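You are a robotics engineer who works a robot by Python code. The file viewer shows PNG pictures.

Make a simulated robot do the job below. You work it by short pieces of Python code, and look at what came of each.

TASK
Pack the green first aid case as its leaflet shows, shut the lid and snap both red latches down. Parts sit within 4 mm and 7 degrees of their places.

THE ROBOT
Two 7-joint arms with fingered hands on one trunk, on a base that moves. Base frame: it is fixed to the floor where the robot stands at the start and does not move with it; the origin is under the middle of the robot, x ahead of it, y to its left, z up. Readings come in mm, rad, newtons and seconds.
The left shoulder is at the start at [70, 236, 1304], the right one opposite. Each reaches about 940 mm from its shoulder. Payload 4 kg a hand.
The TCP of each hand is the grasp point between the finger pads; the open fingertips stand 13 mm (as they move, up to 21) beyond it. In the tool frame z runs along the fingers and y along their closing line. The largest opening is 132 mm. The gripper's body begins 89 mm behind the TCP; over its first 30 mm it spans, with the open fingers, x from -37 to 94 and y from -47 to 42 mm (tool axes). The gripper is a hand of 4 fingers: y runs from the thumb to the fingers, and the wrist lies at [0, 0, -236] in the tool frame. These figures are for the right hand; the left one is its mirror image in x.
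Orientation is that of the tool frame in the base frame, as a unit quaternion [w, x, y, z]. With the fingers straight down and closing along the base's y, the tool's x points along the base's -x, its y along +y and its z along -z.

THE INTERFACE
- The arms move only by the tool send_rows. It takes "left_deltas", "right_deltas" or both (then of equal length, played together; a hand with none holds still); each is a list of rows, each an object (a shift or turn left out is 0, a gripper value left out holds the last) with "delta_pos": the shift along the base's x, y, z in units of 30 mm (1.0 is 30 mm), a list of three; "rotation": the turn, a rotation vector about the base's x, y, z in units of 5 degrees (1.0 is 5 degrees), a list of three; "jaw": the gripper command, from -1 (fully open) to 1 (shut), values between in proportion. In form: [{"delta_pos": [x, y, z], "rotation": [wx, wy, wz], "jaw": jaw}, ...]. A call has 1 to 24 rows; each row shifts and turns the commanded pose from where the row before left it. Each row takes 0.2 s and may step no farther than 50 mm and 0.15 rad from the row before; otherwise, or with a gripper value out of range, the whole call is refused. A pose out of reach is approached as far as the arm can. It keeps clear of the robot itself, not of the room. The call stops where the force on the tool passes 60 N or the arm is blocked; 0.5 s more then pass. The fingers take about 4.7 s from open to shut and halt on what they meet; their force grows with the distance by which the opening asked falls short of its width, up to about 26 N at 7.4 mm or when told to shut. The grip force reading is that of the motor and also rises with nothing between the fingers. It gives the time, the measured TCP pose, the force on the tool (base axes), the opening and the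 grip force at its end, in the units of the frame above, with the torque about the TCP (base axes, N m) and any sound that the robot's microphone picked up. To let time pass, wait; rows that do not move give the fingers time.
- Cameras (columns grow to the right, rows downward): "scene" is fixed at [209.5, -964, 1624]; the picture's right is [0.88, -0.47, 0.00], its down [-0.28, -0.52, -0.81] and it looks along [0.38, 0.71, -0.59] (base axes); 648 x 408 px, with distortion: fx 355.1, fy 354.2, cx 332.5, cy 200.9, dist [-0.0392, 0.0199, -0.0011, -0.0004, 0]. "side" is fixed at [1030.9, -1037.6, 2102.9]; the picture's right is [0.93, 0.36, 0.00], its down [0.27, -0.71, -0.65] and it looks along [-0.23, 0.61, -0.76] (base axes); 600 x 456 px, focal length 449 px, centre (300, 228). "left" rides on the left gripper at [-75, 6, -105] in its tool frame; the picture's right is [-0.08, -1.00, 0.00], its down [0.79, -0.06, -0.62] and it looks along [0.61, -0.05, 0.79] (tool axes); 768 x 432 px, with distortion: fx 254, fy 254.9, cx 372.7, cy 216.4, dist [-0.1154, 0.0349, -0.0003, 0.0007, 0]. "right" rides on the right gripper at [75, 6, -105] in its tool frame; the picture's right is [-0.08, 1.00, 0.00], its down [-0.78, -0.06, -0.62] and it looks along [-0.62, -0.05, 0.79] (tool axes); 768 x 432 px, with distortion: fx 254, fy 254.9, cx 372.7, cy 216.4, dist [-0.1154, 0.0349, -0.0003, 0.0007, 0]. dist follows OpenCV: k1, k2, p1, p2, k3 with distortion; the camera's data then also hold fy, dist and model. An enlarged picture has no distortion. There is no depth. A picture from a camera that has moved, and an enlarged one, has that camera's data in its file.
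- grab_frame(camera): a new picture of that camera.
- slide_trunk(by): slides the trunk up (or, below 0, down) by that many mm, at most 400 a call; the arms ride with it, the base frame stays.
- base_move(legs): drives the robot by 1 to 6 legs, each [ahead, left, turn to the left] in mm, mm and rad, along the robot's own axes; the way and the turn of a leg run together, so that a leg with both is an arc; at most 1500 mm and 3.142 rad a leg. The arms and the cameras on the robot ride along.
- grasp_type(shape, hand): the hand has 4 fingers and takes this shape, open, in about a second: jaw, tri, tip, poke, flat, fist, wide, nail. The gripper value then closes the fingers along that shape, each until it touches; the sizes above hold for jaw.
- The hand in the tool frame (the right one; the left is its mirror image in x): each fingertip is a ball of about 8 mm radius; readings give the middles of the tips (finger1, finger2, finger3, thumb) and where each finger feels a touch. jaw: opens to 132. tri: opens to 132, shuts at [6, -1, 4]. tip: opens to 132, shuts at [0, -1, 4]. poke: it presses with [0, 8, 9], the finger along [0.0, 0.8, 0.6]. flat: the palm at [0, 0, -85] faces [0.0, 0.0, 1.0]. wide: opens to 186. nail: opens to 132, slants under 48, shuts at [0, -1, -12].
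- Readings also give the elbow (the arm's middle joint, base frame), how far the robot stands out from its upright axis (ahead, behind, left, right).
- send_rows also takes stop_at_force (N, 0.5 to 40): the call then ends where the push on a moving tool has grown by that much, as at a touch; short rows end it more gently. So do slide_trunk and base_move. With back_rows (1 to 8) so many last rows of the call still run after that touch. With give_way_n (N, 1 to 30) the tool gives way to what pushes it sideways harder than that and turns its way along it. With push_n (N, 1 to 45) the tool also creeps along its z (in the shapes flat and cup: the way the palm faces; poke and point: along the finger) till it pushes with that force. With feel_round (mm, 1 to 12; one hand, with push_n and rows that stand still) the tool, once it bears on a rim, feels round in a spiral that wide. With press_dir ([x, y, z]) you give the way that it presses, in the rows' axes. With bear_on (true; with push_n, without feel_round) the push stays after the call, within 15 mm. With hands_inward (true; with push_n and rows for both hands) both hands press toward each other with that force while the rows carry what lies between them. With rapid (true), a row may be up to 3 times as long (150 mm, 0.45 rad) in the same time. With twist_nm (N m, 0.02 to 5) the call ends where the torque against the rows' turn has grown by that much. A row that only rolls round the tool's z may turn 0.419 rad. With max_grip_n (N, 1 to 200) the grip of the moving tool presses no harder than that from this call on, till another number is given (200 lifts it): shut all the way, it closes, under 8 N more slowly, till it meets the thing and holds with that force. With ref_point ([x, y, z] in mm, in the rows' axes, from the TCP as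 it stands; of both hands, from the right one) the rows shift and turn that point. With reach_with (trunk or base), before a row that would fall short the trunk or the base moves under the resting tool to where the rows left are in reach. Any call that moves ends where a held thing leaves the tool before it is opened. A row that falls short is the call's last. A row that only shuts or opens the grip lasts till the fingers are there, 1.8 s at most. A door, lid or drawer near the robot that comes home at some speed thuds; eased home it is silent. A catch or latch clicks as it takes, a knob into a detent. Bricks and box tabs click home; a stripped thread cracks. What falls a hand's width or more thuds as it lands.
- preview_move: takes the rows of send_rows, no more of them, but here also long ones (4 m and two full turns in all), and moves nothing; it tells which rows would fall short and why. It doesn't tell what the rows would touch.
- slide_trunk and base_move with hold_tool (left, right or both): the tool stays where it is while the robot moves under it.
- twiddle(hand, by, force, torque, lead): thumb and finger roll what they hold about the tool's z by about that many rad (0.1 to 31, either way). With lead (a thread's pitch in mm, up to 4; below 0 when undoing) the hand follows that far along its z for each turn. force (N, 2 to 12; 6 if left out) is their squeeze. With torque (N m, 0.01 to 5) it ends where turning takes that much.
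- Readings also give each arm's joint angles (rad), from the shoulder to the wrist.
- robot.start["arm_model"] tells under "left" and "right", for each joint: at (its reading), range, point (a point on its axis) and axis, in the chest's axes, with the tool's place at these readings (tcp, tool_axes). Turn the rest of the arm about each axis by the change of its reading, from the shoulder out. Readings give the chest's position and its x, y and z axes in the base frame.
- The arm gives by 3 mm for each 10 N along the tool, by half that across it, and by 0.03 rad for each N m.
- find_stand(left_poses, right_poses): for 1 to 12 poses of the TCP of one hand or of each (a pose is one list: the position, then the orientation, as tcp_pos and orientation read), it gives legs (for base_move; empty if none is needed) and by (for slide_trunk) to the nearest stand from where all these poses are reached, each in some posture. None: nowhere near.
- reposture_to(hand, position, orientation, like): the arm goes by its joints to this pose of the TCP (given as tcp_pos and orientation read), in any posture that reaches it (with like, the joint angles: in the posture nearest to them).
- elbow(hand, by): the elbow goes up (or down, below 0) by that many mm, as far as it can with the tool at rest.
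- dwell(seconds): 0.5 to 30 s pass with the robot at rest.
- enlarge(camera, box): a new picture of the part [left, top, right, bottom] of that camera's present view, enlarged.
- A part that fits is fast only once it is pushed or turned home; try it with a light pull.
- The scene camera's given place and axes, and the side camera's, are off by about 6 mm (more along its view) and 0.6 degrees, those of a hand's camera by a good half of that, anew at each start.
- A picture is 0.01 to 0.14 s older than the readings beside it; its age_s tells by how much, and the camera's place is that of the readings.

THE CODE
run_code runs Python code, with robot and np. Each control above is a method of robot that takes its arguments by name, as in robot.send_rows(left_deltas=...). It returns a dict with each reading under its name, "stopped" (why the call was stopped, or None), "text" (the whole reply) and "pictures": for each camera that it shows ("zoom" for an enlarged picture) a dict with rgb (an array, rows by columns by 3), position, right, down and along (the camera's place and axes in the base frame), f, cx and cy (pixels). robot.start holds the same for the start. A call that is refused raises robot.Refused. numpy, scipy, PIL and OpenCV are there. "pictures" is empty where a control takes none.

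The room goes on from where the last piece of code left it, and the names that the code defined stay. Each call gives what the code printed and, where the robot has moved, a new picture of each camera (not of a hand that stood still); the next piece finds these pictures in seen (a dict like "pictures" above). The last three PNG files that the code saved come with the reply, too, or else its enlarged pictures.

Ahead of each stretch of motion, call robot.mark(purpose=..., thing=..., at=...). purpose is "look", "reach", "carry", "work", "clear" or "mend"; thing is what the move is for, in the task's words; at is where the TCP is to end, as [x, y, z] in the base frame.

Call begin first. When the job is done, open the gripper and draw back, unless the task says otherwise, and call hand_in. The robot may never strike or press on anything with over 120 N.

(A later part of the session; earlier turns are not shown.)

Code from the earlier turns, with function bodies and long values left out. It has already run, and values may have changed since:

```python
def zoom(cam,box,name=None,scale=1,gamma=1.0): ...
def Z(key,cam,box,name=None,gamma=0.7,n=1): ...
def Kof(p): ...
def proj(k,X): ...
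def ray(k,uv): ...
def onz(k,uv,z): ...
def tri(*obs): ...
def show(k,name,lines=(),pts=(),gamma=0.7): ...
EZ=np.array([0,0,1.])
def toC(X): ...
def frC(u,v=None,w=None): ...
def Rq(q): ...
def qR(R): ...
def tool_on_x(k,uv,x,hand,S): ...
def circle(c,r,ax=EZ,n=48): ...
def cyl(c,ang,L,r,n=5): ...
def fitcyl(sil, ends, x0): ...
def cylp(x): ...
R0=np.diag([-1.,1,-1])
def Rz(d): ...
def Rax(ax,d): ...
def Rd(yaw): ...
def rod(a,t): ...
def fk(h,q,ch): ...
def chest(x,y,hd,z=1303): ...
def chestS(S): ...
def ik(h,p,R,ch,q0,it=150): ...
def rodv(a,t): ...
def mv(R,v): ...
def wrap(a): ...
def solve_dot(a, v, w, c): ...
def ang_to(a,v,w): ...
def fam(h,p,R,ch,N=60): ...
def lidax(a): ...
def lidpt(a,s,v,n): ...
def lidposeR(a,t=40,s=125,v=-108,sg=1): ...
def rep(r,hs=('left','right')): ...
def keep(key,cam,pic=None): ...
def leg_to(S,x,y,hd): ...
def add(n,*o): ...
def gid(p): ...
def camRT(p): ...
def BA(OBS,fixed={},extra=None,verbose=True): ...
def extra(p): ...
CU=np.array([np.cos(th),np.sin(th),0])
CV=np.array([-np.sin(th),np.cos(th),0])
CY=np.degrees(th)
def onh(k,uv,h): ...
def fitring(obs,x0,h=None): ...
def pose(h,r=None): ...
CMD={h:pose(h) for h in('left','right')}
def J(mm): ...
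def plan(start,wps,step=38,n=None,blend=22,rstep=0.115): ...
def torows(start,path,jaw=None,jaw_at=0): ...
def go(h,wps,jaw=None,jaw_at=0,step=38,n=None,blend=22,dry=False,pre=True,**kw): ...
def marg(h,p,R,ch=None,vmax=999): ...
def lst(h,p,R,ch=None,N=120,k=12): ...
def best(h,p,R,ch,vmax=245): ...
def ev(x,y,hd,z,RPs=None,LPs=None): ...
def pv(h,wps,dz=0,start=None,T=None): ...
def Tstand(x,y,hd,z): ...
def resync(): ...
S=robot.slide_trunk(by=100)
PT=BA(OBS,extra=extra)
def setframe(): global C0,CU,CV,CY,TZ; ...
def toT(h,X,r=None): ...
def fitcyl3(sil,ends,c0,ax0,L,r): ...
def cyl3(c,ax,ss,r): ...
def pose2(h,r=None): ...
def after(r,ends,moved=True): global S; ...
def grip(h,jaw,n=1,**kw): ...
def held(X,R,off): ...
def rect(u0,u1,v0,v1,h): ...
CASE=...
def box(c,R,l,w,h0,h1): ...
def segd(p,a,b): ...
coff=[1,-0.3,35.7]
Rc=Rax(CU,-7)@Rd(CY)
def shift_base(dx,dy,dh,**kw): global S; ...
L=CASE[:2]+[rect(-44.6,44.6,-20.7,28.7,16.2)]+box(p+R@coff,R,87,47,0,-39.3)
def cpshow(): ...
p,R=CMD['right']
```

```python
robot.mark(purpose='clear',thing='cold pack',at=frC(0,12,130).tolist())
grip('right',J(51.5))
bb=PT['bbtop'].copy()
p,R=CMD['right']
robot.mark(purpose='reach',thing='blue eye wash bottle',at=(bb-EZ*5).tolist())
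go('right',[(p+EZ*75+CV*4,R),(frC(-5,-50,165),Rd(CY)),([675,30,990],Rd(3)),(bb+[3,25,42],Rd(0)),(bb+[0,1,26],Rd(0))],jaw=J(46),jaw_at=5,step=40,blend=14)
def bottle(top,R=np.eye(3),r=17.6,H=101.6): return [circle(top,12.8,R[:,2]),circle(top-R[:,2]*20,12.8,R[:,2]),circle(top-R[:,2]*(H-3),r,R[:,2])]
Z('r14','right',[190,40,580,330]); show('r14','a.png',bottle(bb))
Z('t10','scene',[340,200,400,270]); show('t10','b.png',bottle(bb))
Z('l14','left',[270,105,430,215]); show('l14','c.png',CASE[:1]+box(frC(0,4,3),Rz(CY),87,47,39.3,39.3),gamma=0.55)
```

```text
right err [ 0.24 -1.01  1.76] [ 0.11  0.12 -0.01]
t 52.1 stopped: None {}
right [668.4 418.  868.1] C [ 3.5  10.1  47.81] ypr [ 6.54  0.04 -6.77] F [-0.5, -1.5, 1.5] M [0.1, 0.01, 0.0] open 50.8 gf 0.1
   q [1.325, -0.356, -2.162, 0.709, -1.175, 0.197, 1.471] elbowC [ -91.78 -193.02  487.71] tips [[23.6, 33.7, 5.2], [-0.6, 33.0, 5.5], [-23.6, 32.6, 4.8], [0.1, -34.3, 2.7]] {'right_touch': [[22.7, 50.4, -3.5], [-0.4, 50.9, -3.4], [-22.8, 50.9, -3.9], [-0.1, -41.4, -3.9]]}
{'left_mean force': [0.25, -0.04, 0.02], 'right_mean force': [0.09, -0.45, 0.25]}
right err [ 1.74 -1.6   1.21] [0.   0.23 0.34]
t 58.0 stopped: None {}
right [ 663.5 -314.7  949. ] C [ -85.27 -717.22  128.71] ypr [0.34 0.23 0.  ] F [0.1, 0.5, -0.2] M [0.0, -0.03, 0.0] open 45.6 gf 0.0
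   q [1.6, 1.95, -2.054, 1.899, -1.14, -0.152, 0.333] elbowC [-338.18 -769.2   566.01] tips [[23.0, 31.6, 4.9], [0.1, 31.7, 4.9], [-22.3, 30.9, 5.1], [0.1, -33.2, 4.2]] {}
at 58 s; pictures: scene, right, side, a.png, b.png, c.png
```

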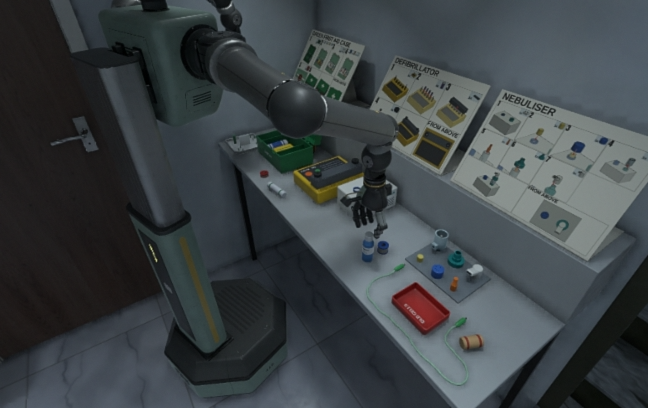

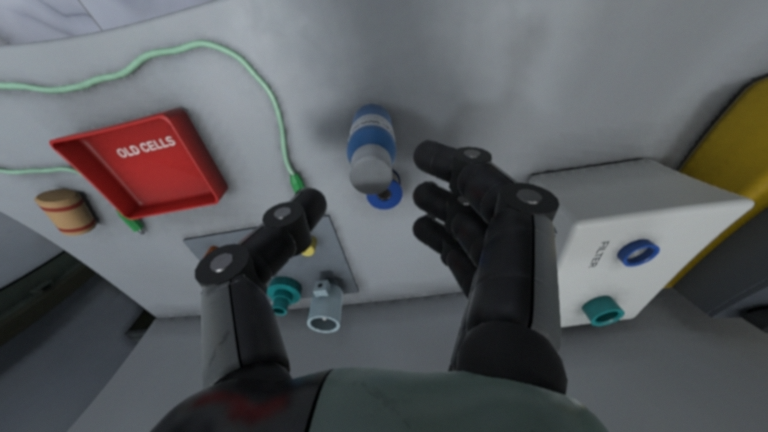

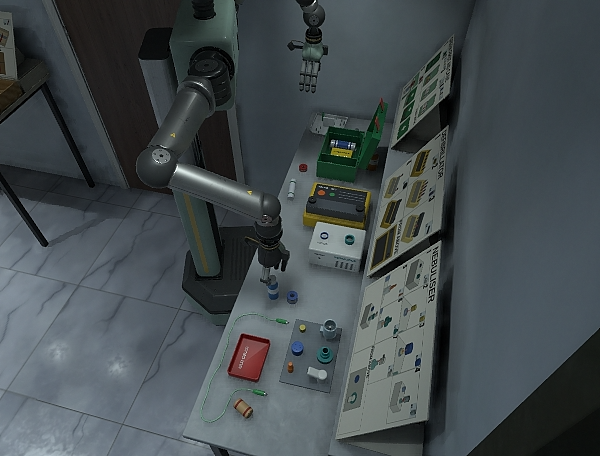

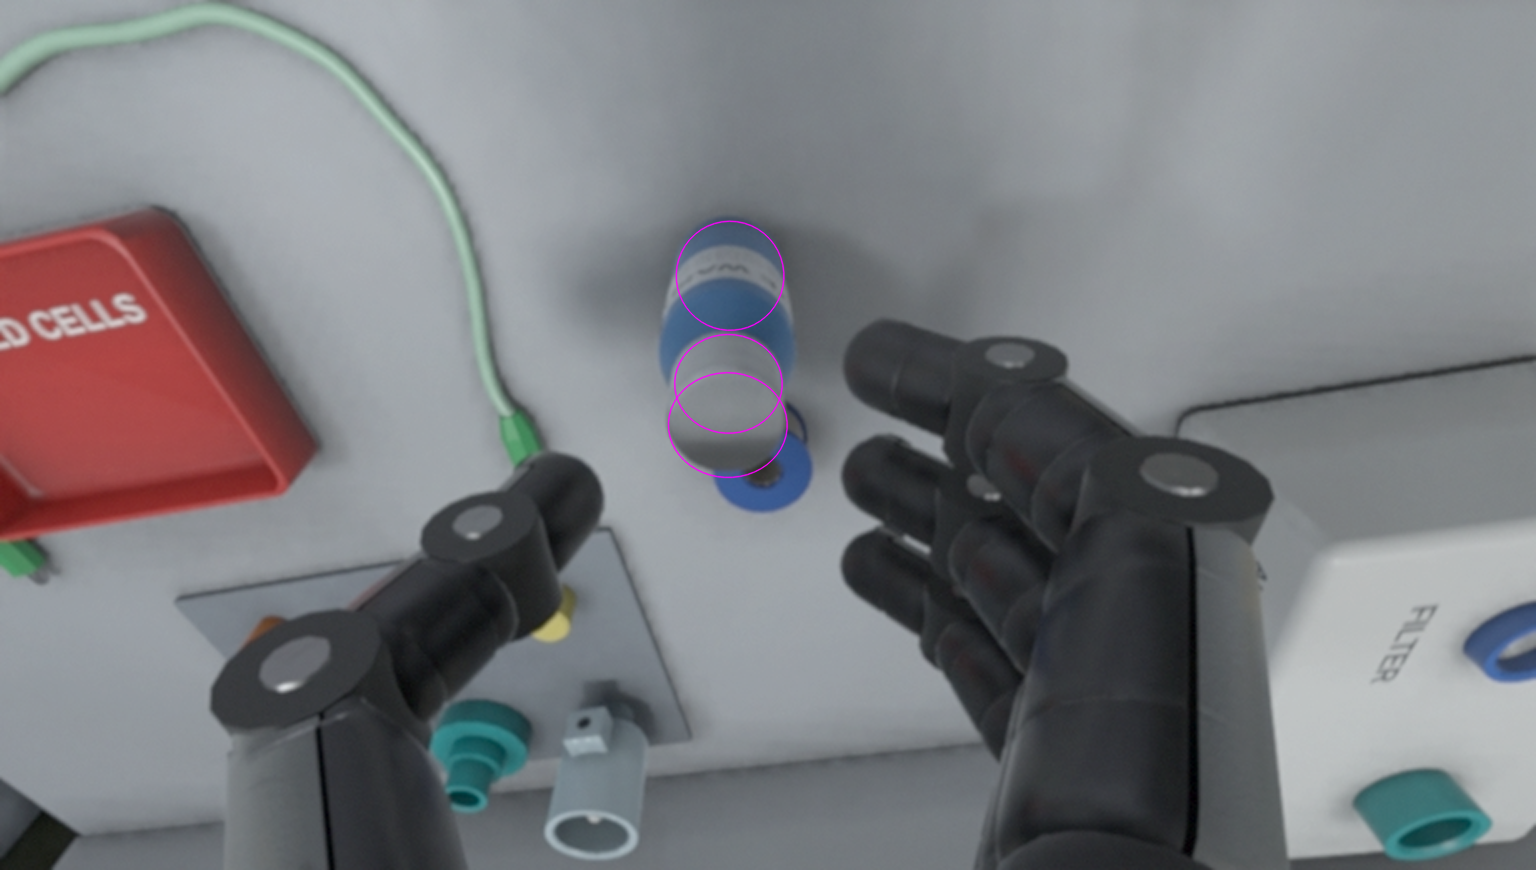

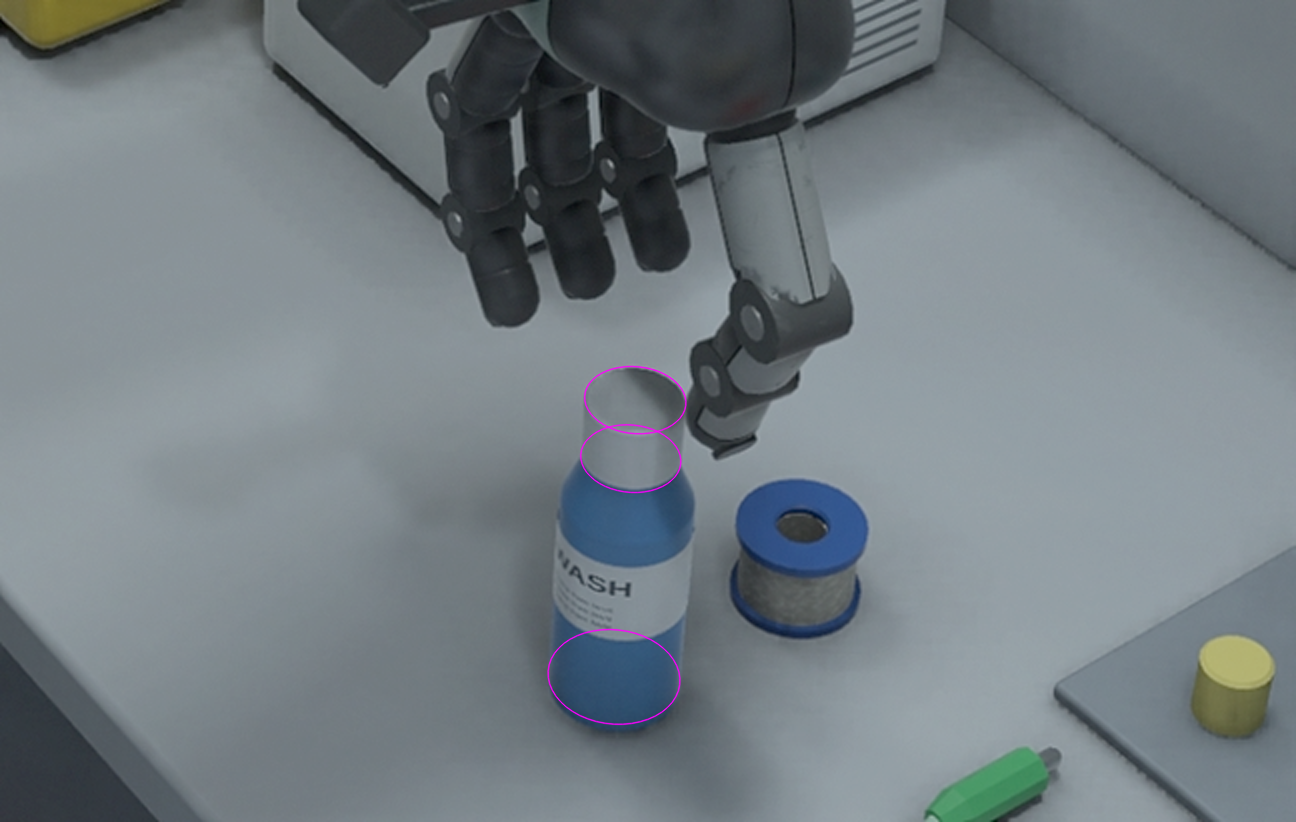

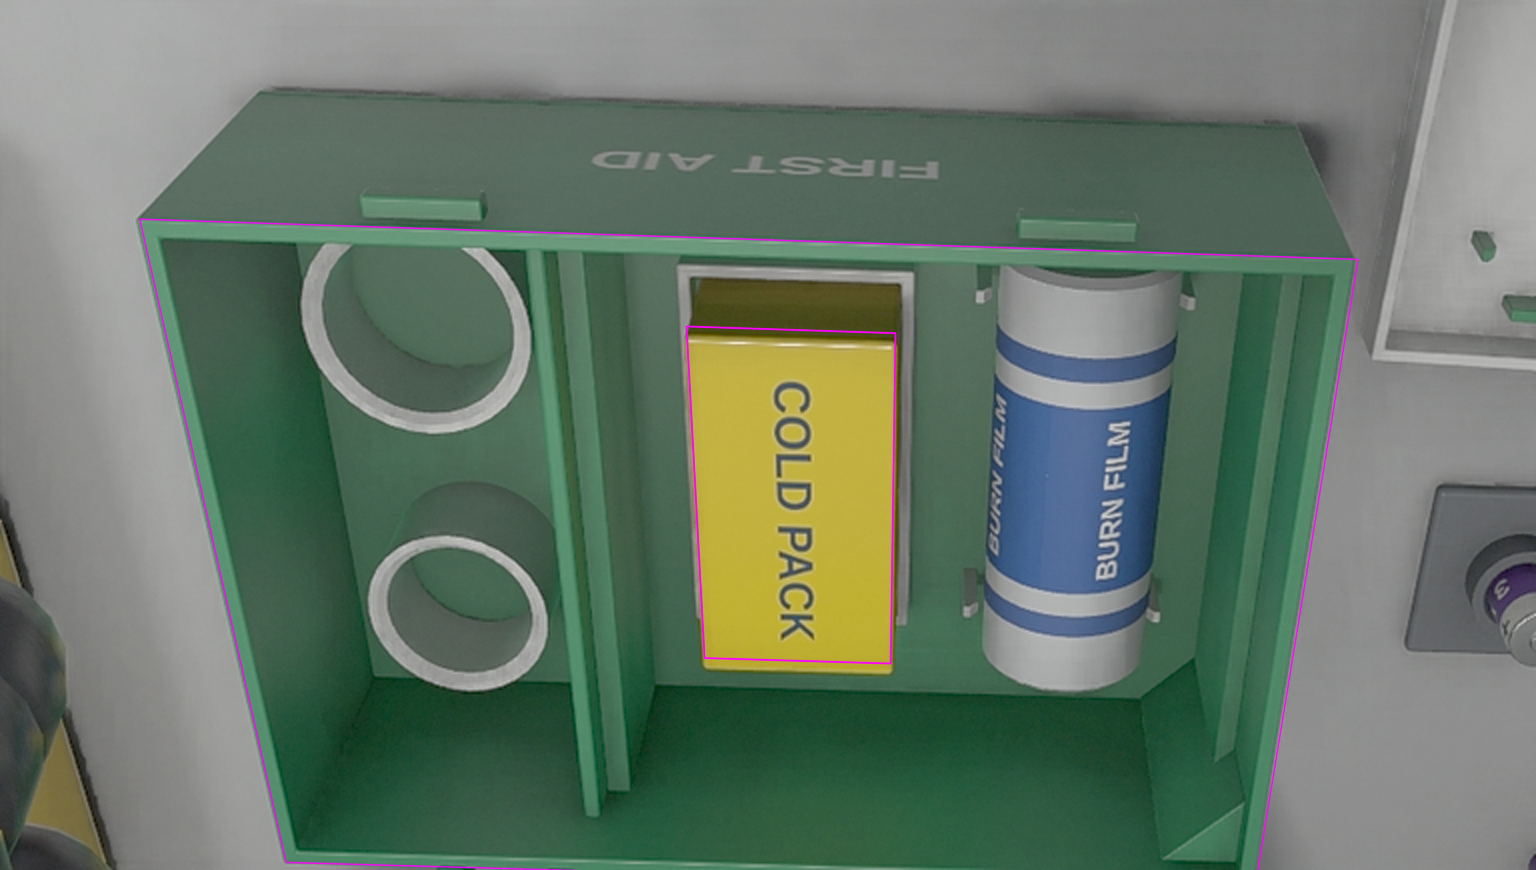

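```python
go('right',[(bb+[-0.3,0.8,-5.5],Rd(0))],jaw=J(36),step=20)
grip('right',1,max_grip_n=10)
Z('r15','right',[190,40,580,330]); show('r15','a.png',bottle(bb))
Z('t11','scene',[340,200,400,270]); show('t11','b.png',bottle(bb))
Z('t12','side',[320,125,375,175],n=3); show('t12','c.png',box(frC(0,4,3),Rz(CY),87,47,39.3,39.3),gamma=0.6)
print(toC(tri(('l14',(1196,658)),('sd7',(899,381)),('l3',(914,474)))[0]))
```

```text
right err [-1.4  -0.84  1.01] [ 0.    0.23 -0.34]
t 59.5 stopped: None {}
right [ 659.4 -313.2  917.2] C [ -89.17 -715.26   96.91] ypr [-0.34  0.23 -0.  ] F [-0.4, 0.4, -1.2] M [-0.02, -0.01, 0.0] open 36.0 gf 0.1
   q [1.628, 1.909, -2.187, 1.852, -1.033, -0.166, 0.326] elbowC [-325.48 -770.76  560.21] tips [[23.5, 26.2, 4.6], [-0.4, 26.5, 4.3], [-22.3, 25.6, 5.1], [0.6, -28.0, 3.3]] {}
right err [-0.14 -0.27  0.37] [ 0.11 -0.   -0.17]
t 61.8 stopped: None {}
right [ 659.9 -313.1  917. ] C [ -88.66 -715.22   96.71] ypr [-0.34  0.11  0.11] F [0.3, 0.1, 0.4] M [0.02, -0.02, 0.01] open 12.7 gf 9.9
   q [1.628, 1.908, -2.187, 1.852, -1.031, -0.164, 0.326] elbowC [-325.48 -770.76  560.21] tips [[22.6, -1.7, 2.7], [0.0, 19.8, 5.6], [-23.2, 2.3, 2.8], [0.1, -18.6, 2.8]] {'right_touch': [None, [-0.8, 14.3, 4.6], None, [-0.1, -10.8, 2.8]]}
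{'left_mean force': [0.11, -0.17, 0.17], 'right_mean force': [0.09, 0.08, -0.08]}
[ 62.15 110.29   6.21]
at 62 s; pictures: scene, right, side, a.png, b.png, c.png
```

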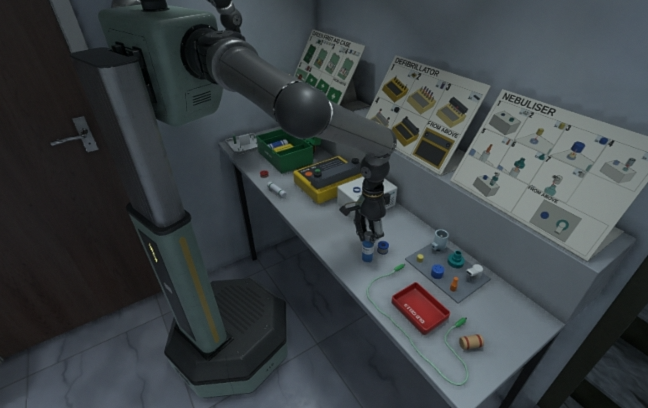

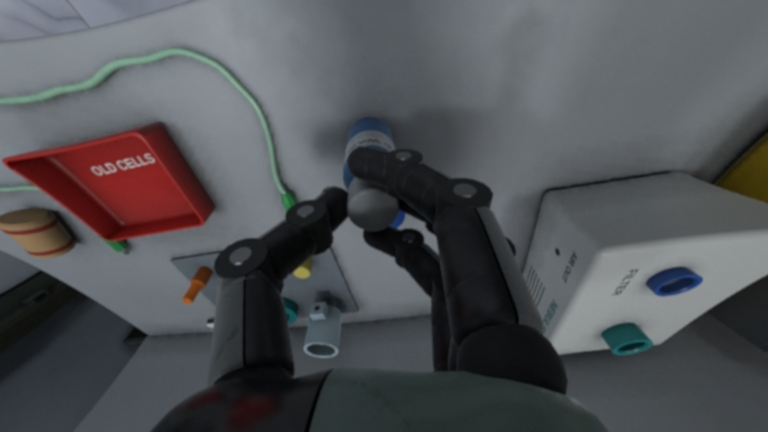

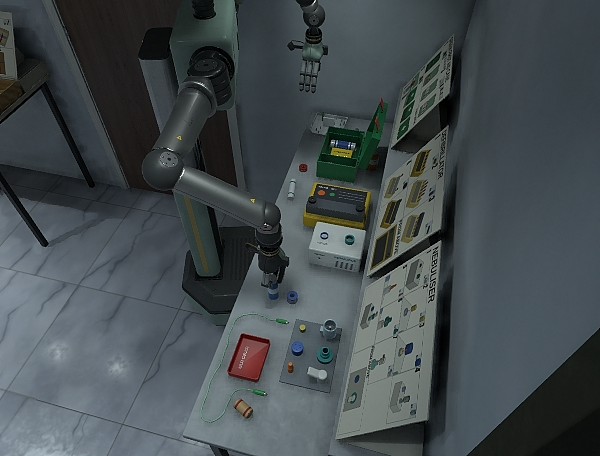

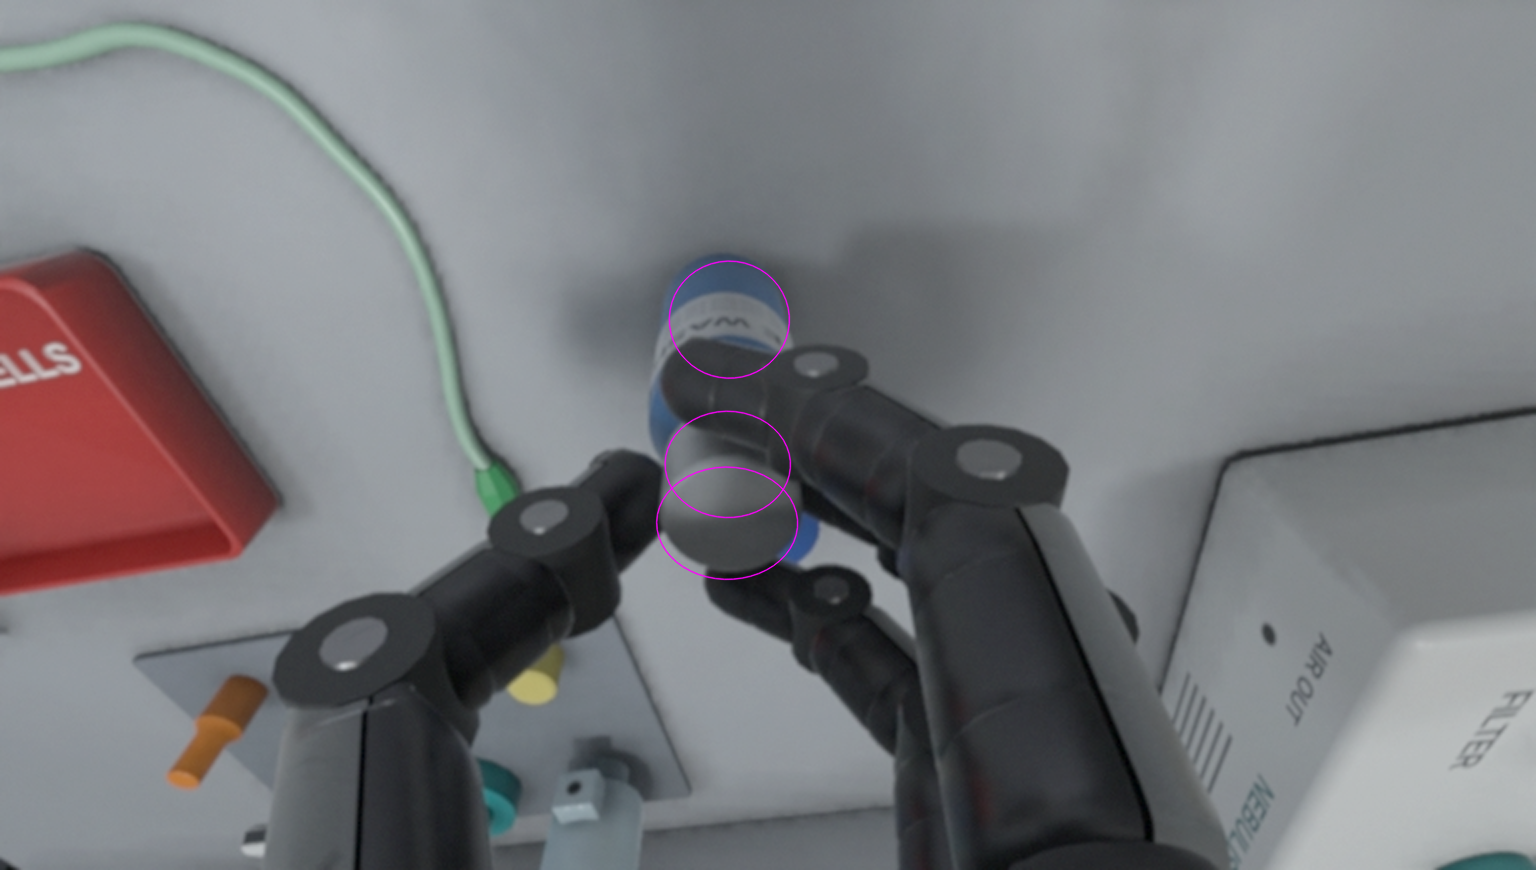

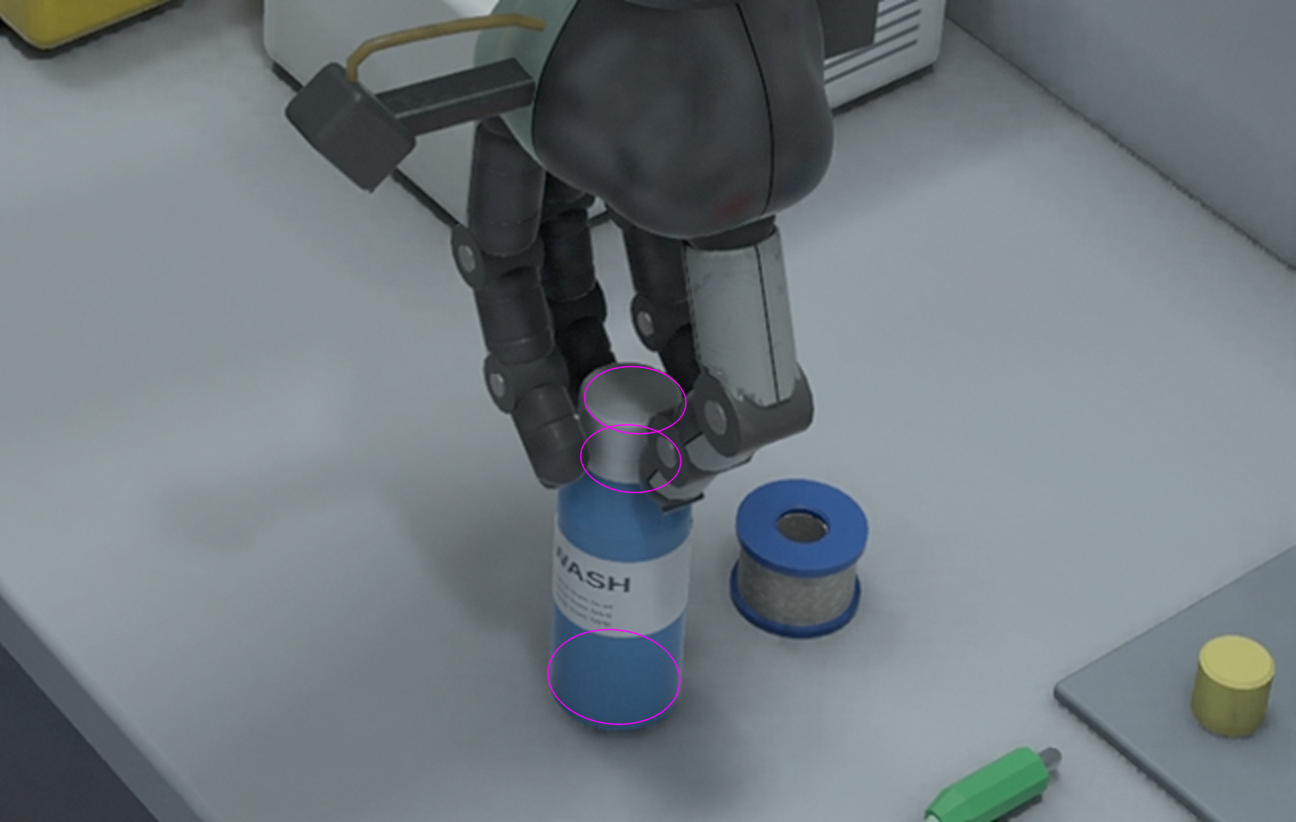

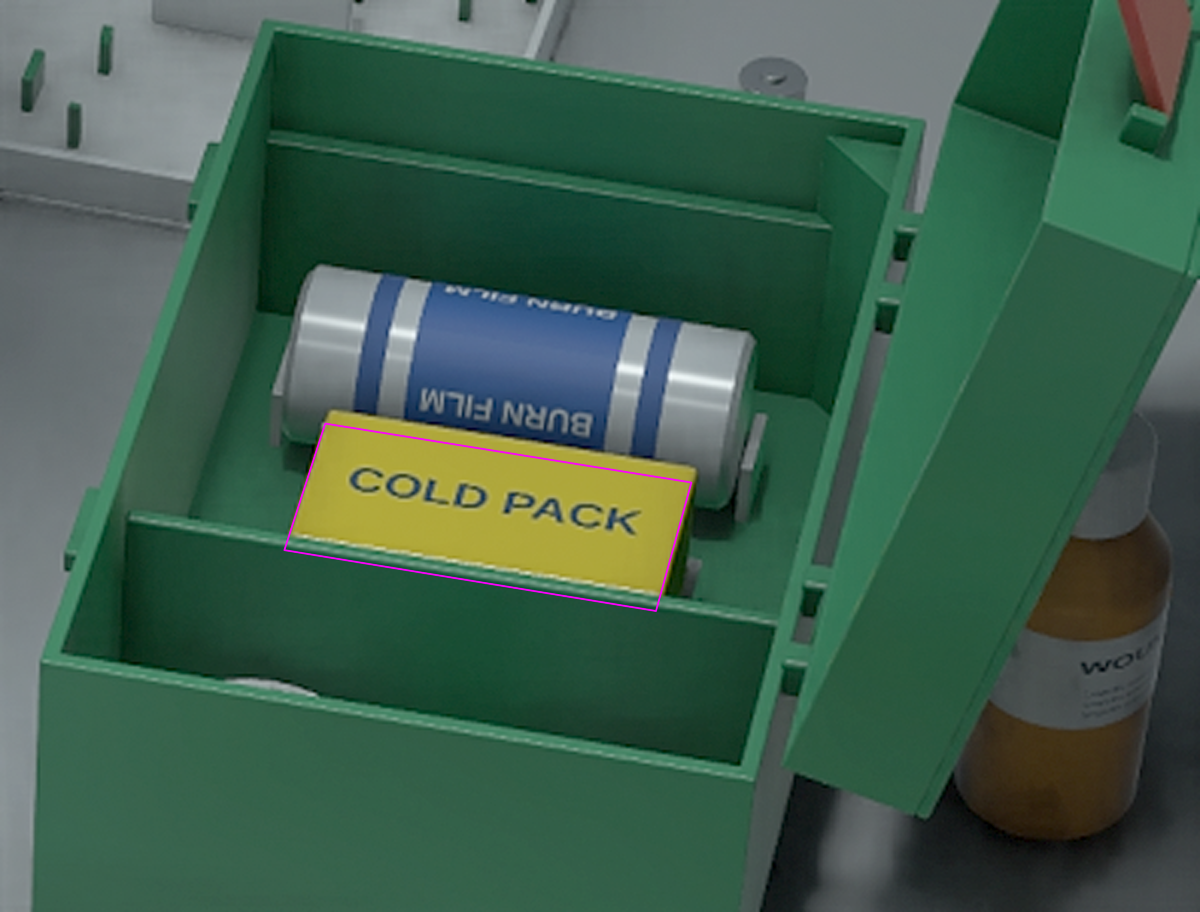

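```python
boff=np.array([0.3,0,96.8]); Rv=Rd(CY)
robot.mark(purpose='carry',thing='blue eye wash bottle',at=frC(38,-82,104).tolist())
print('rear',fitring([('l14',(369,604)),('l14',(548,620)),('l14',(452,535)),('l14',(466,691)),('l6',(383,517)),('l6',(556,536)),('l6',(465,463)),('l6',(478,592)),('r3',(479,660)),('r3',(440,616)),('r3',(402,722))],[37,-82,22,35]))
print('front',fitring([('l14',(301,312)),('l14',(531,335)),('l14',(432,433)),('l14',(333,246)),('l14',(478,249)),('l6',(323,275)),('l6',(548,295)),('l6',(450,376)),('l6',(365,347)),('r3',(599,460)),('r3',(550,402)),('r3',(500,555)),('sd7',(290,692))],[-35,-82,27,35]))
p,R=CMD['right']
go('right',[(p+[0,5,70],Rd(0)),([668,-90,1062],Rd(2)),([690,120,1062],Rd(5)),(frC(36,-82,225),Rv),held(frC(38,-82,44),Rv,boff)],step=44,blend=18)
def ringL(u,r): return [circle(frC(u,-81.8,34.5),r),circle(frC(u,-81.8,34.5),r-3.7)]
p,R=CMD['right']; L=CASE[:1]+ringL(38,22.7)+ringL(-38,26.5)+bottle(p+R@(boff-[0,0,101.6]),R@R0); print(toC(p+R@boff))
Z('r16','right',[270,70,480,250]); show('r16','a.png',L,gamma=0.55)
Z('l15','left',[265,115,375,225]); show('l15','b.png',L,gamma=0.55)
Z('t13','scene',[270,110,335,175]); show('t13','c.png',L,gamma=0.6)
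```

```text
rear (array([ 37.64, -81.75,  22.66,  35.16]), np.float64(0.7315319722856941))
front (array([-37.76, -81.91,  25.83,  35.45]), np.float64(0.8834566100029093))
PREVIEW right hand would fall short: row 15, 16, 17, 18, 19, 20, 21 (row 15: joint 1, 2 at its end (1 is at the shoulder); short by 22.0 mm and 0.0 rad; another posture of the arm reaches the last pose; with reach_with the robot looks for a place from which the rows are in reach)
right fingertips at the last pose, as now bent (base frame): [[691.0, 326.0, 958.0], [711.0, 350.0, 955.0], [736.0, 334.0, 958.0], [716.0, 311.0, 958.0]]
Traceback (most recent call last):
  File "code48", line 7, in <module>
    go('right',[(p+[0,5,70],Rd(0)),([668,-90,1062],Rd(2)),([690,120,1062],Rd(5)),(frC(36,-82,225),Rv),held(frC(38,-82,44),Rv,boff)],step=44,blend=18)
    ~~^^^^^^^^^^^^^^^^^^^^^^^^^^^^^^^^^^^^^^^^^^^^^^^^^^^^^^^^^^^^^^^^^^^^^^^^^^^^^^^^^^^^^^^^^^^^^^^^^^^^^^^^^^^^^^^^^^^^^^^^^^^^^^^^^^^^^^^^^^^^^^^
  File "code24", line 49, in go
    raise RuntimeError('not in reach')
RuntimeError: not in reach
at 62 s; pictures: scene, side
```

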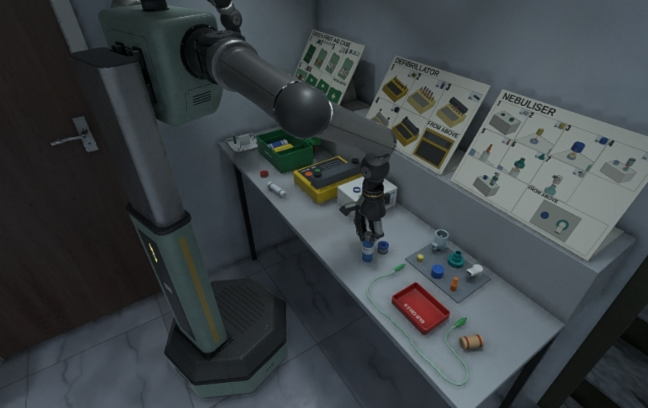

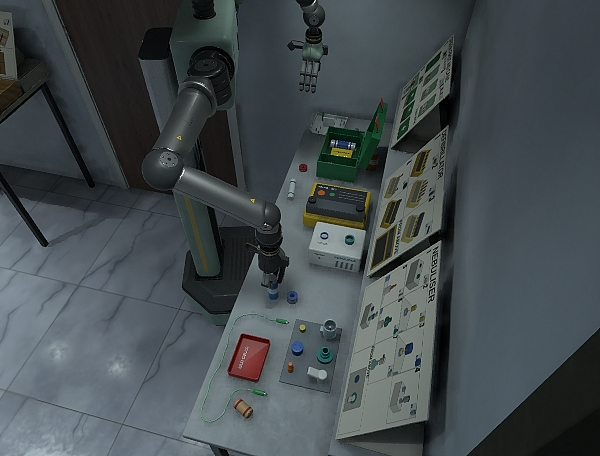

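```python
p,R=CMD['right']
w=[(p+[0,3,30],Rd(0)),([660,-170,950],Rd(1)),([668,-45,1054],Rd(2)),([690,120,1058],Rd(5)),(frC(36,-82,222),Rv),held(frC(38,-82,45),Rv,boff)]
path=plan(CMD['right'],w,44,None,16); print(np.array([q for q,_ in path]).round())
t=robot.preview_move(right_deltas=torows(CMD['right'],path))['text']; print(t)
if t.startswith('every'):
    go('right',w,step=44,blend=16,pre=False)
    def ringL(u,r): return [circle(frC(u,-81.8,35.2),r),circle(frC(u,-81.8,35.2),r-3.7)]
    p,R=CMD['right']; L=CASE[:1]+ringL(37.8,22.7)+ringL(-37.8,26)+bottle(p+R@(boff-[0,0,101.6]),R@R0); print(toC(p+R@boff))
    Z('r16','right',[270,70,480,250]); show('r16','a.png',L,gamma=0.55)
    Z('l15','left',[265,115,375,225]); show('l15','b.png',L,gamma=0.55)
    Z('t13','scene',[270,110,335,175]); show('t13','c.png',L,gamma=0.6)
```

```text
[[ 660. -311.  927.]
 [ 660. -301.  943.]
 [ 660. -267.  948.]
 [ 660. -223.  949.]
 [ 660. -181.  951.]
 [ 662. -144.  972.]
 [ 664. -111.  999.]
 [ 666.  -77. 1027.]
 [ 669.  -42. 1051.]
 [ 674.   -0. 1055.]
 [ 680.   43. 1056.]
 [ 685.   86. 1057.]
 [ 691.  129. 1057.]
 [ 695.  172. 1054.]
 [ 700.  215. 1051.]
 [ 704.  259. 1048.]
 [ 708.  302. 1044.]
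 [ 712.  329. 1026.]
 [ 713.  330.  992.]
 [ 713.  330.  970.]
 [ 714.  330.  962.]]
every row is in reach
right fingertips at the last pose, as now bent (base frame): [[691.0, 326.0, 959.0], [712.0, 350.0, 956.0], [736.0, 334.0, 959.0], [716.0, 311.0, 959.0]]
right err [-1.01  1.07 -0.82] [ 0.13 -0.34 -0.27]
t 67.1 stopped: None {}
right [712.7 330.7 961.1] C [ 37.51 -81.7  140.81] ypr [ 6.31 -0.35  0.1 ] F [-0.1, 0.2, 0.0] M [0.01, 0.03, -0.01] open 11.4 gf 10.4
   q [1.59, 0.145, -2.016, 1.447, -1.129, 0.065, 1.621] elbowC [  -0.32 -339.16  575.81] tips [[23.6, -1.6, 3.1], [-0.5, 18.7, 4.3], [-22.9, 1.5, 2.3], [0.1, -18.6, 2.8]] {'right_touch': [None, [0.6, 14.3, 4.2], None, [0.5, -12.4, 3.0]]}
[ 37.86 -81.33  44.59]
at 67 s; pictures: scene, right, side, a.png, b.png, c.png
```

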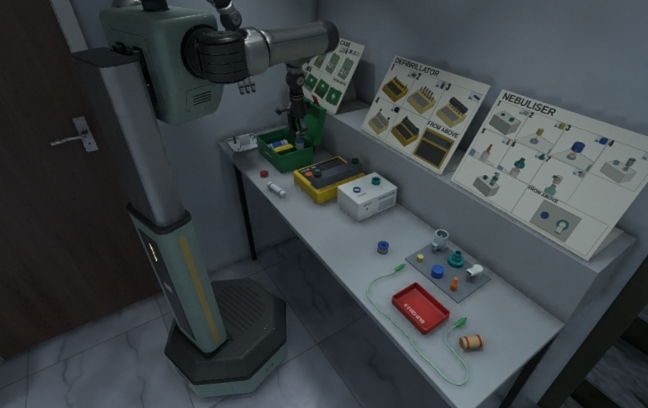

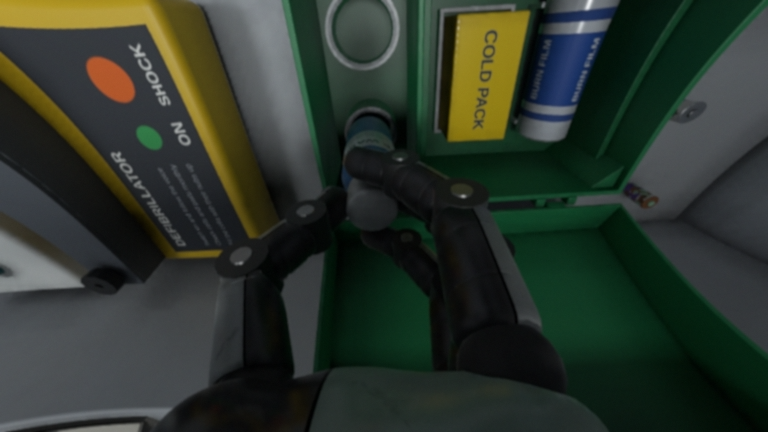

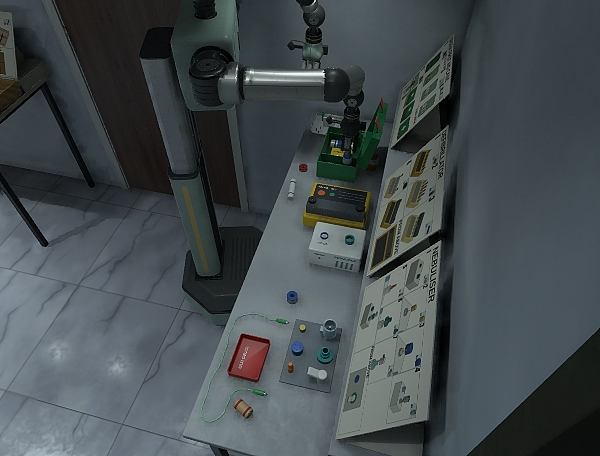

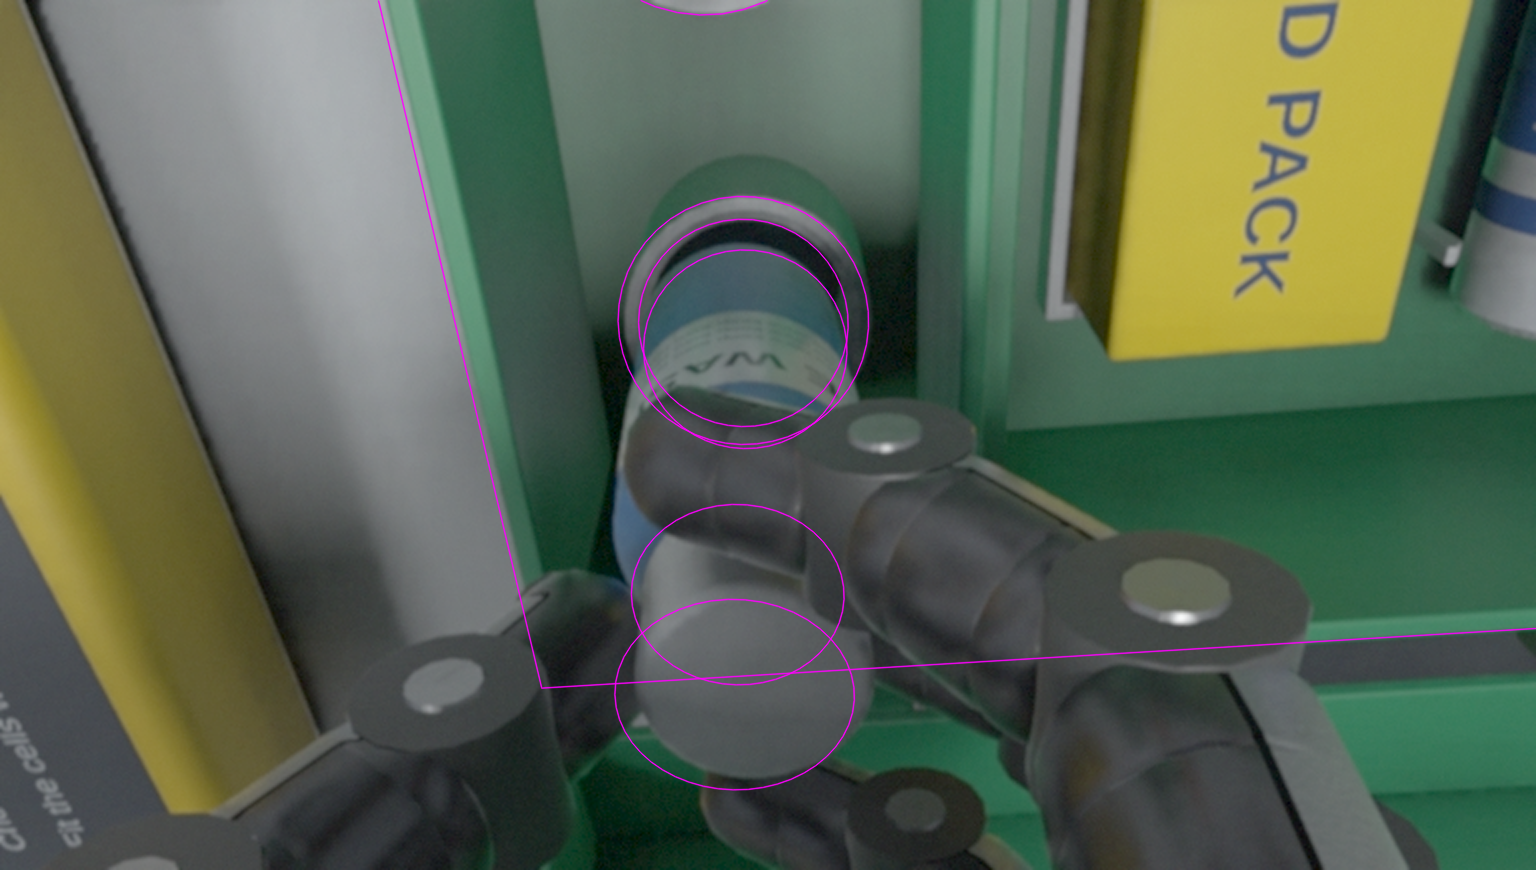

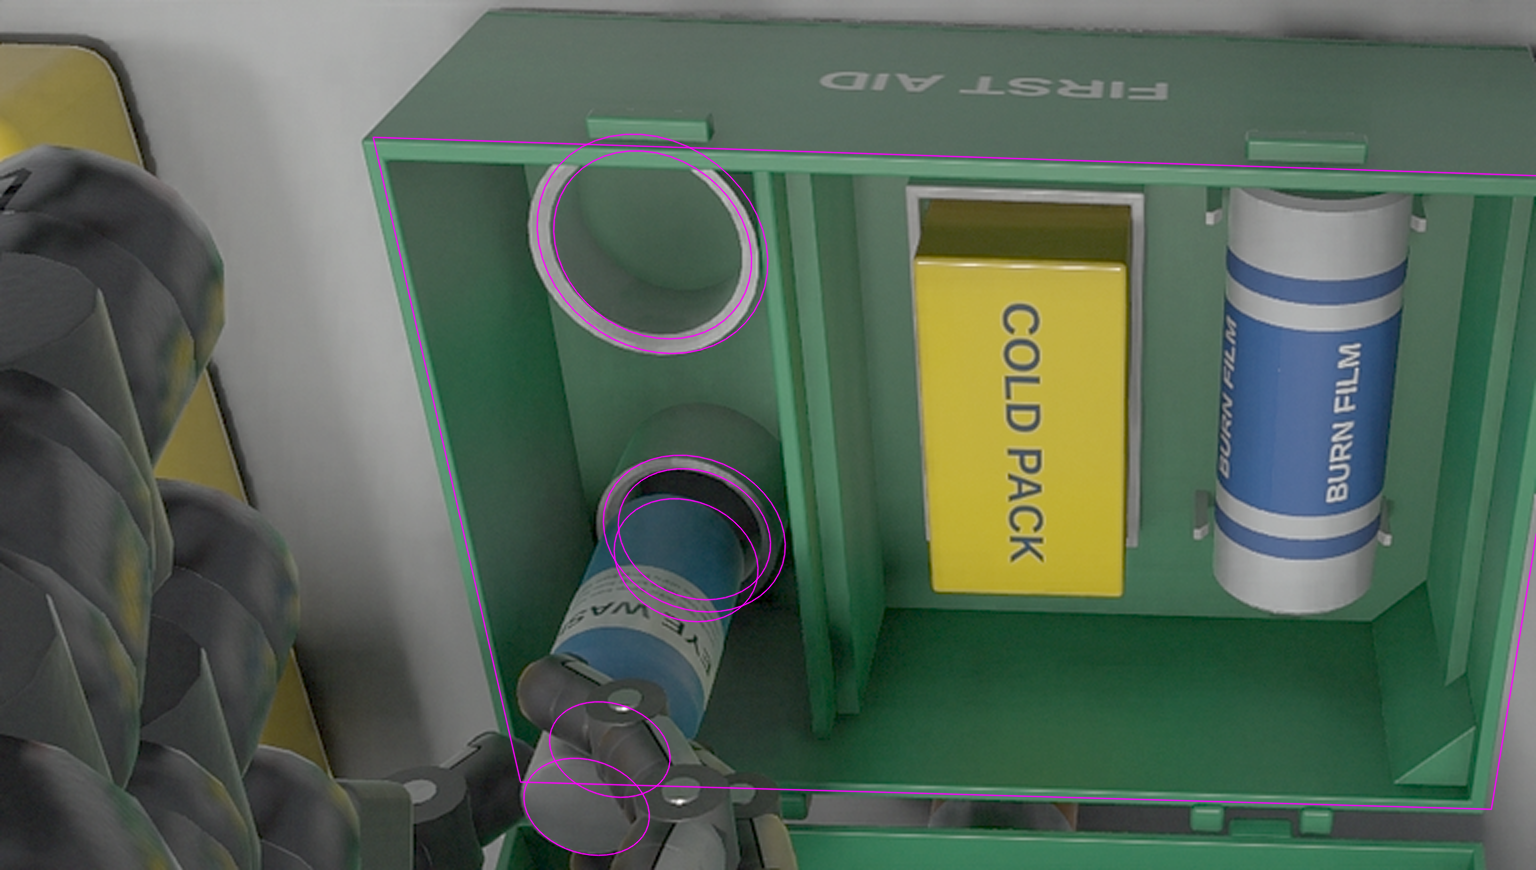

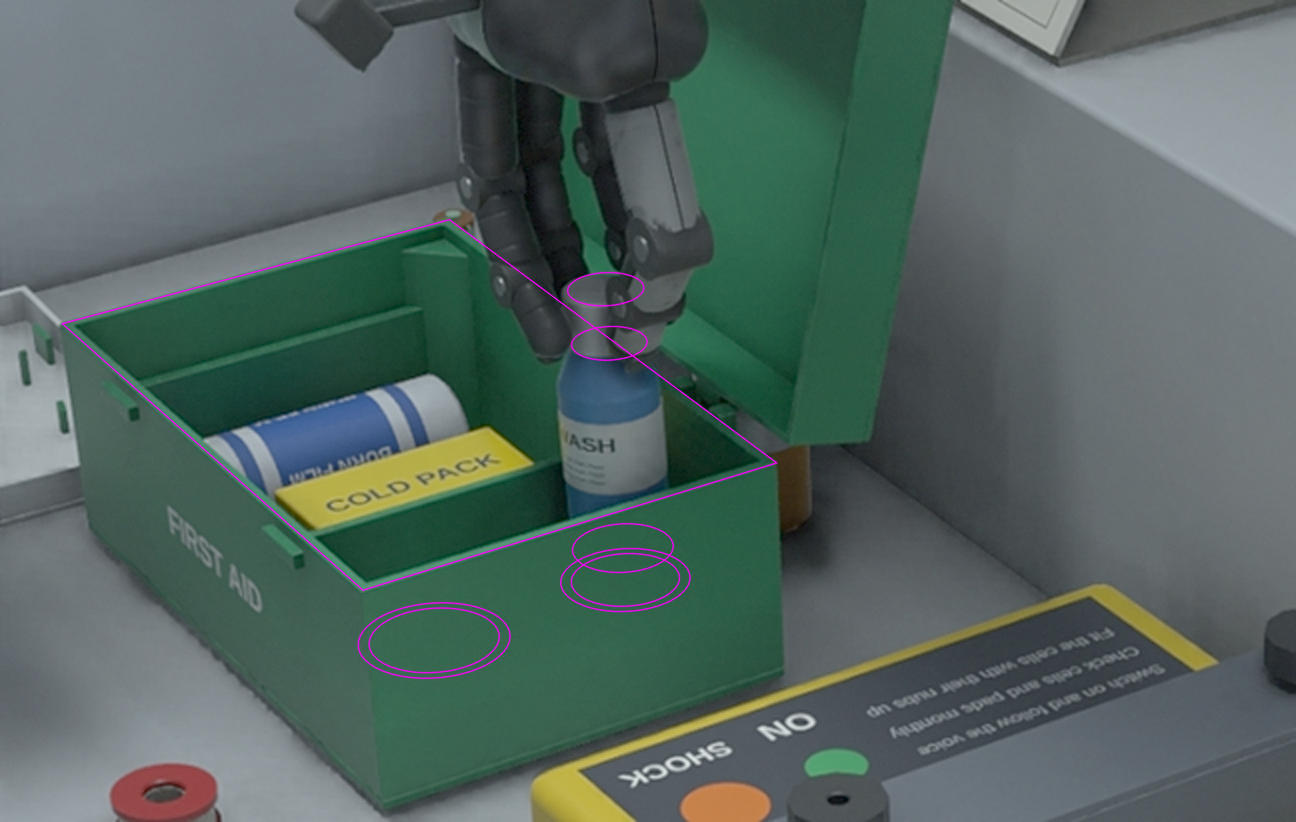

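```python
p,R=CMD['right']; b0=p+R@boff+0.7*CU+0.4*CV; R2=Rax(CU,1.4)@R
go('right',[held(b0-5*EZ,R2,boff),held(b0-38.5*EZ,R2,boff)],step=6,blend=1.5,stop_at_force=2.5)
p,R=CMD['right']; print(toC(p+R@boff))
L=CASE[:1]+bottle(frC(37.8,-81.8,108.5))
Z('r16','right',[270,70,480,250]); show('r16','a.png',L,gamma=0.55)
Z('l15','left',[265,115,375,225]); show('l15','b.png',(),gamma=0.55)
Z('t13','scene',[270,110,335,175]); show('t13','c.png',L,gamma=0.6)
```

```text
right err [ 0.76 -0.87  1.19] [-0.19 -0.15 -0.02]
t 69.5 stopped: None {}
right [715.2 327.2 923.6] C [ 39.6  -85.46 103.31] ypr [ 6.42 -0.3   1.25] F [0.0, 1.5, 0.0] M [-0.02, 0.01, -0.01] open 11.4 gf 9.6
   q [1.518, 0.148, -2.042, 1.403, -1.068, 0.017, 1.581] elbowC [   0.05 -341.21  551.11] tips [[23.6, -1.6, 3.1], [-0.5, 18.7, 4.3], [-22.9, 1.5, 2.3], [0.1, -18.6, 2.8]] {'right_touch': [None, [0.3, 13.3, 4.3], None, [0.2, -12.2, 3.8]]}
[ 38.99 -81.58   6.68]
at 69 s; pictures: scene, right, side, a.png, b.png, c.png
```

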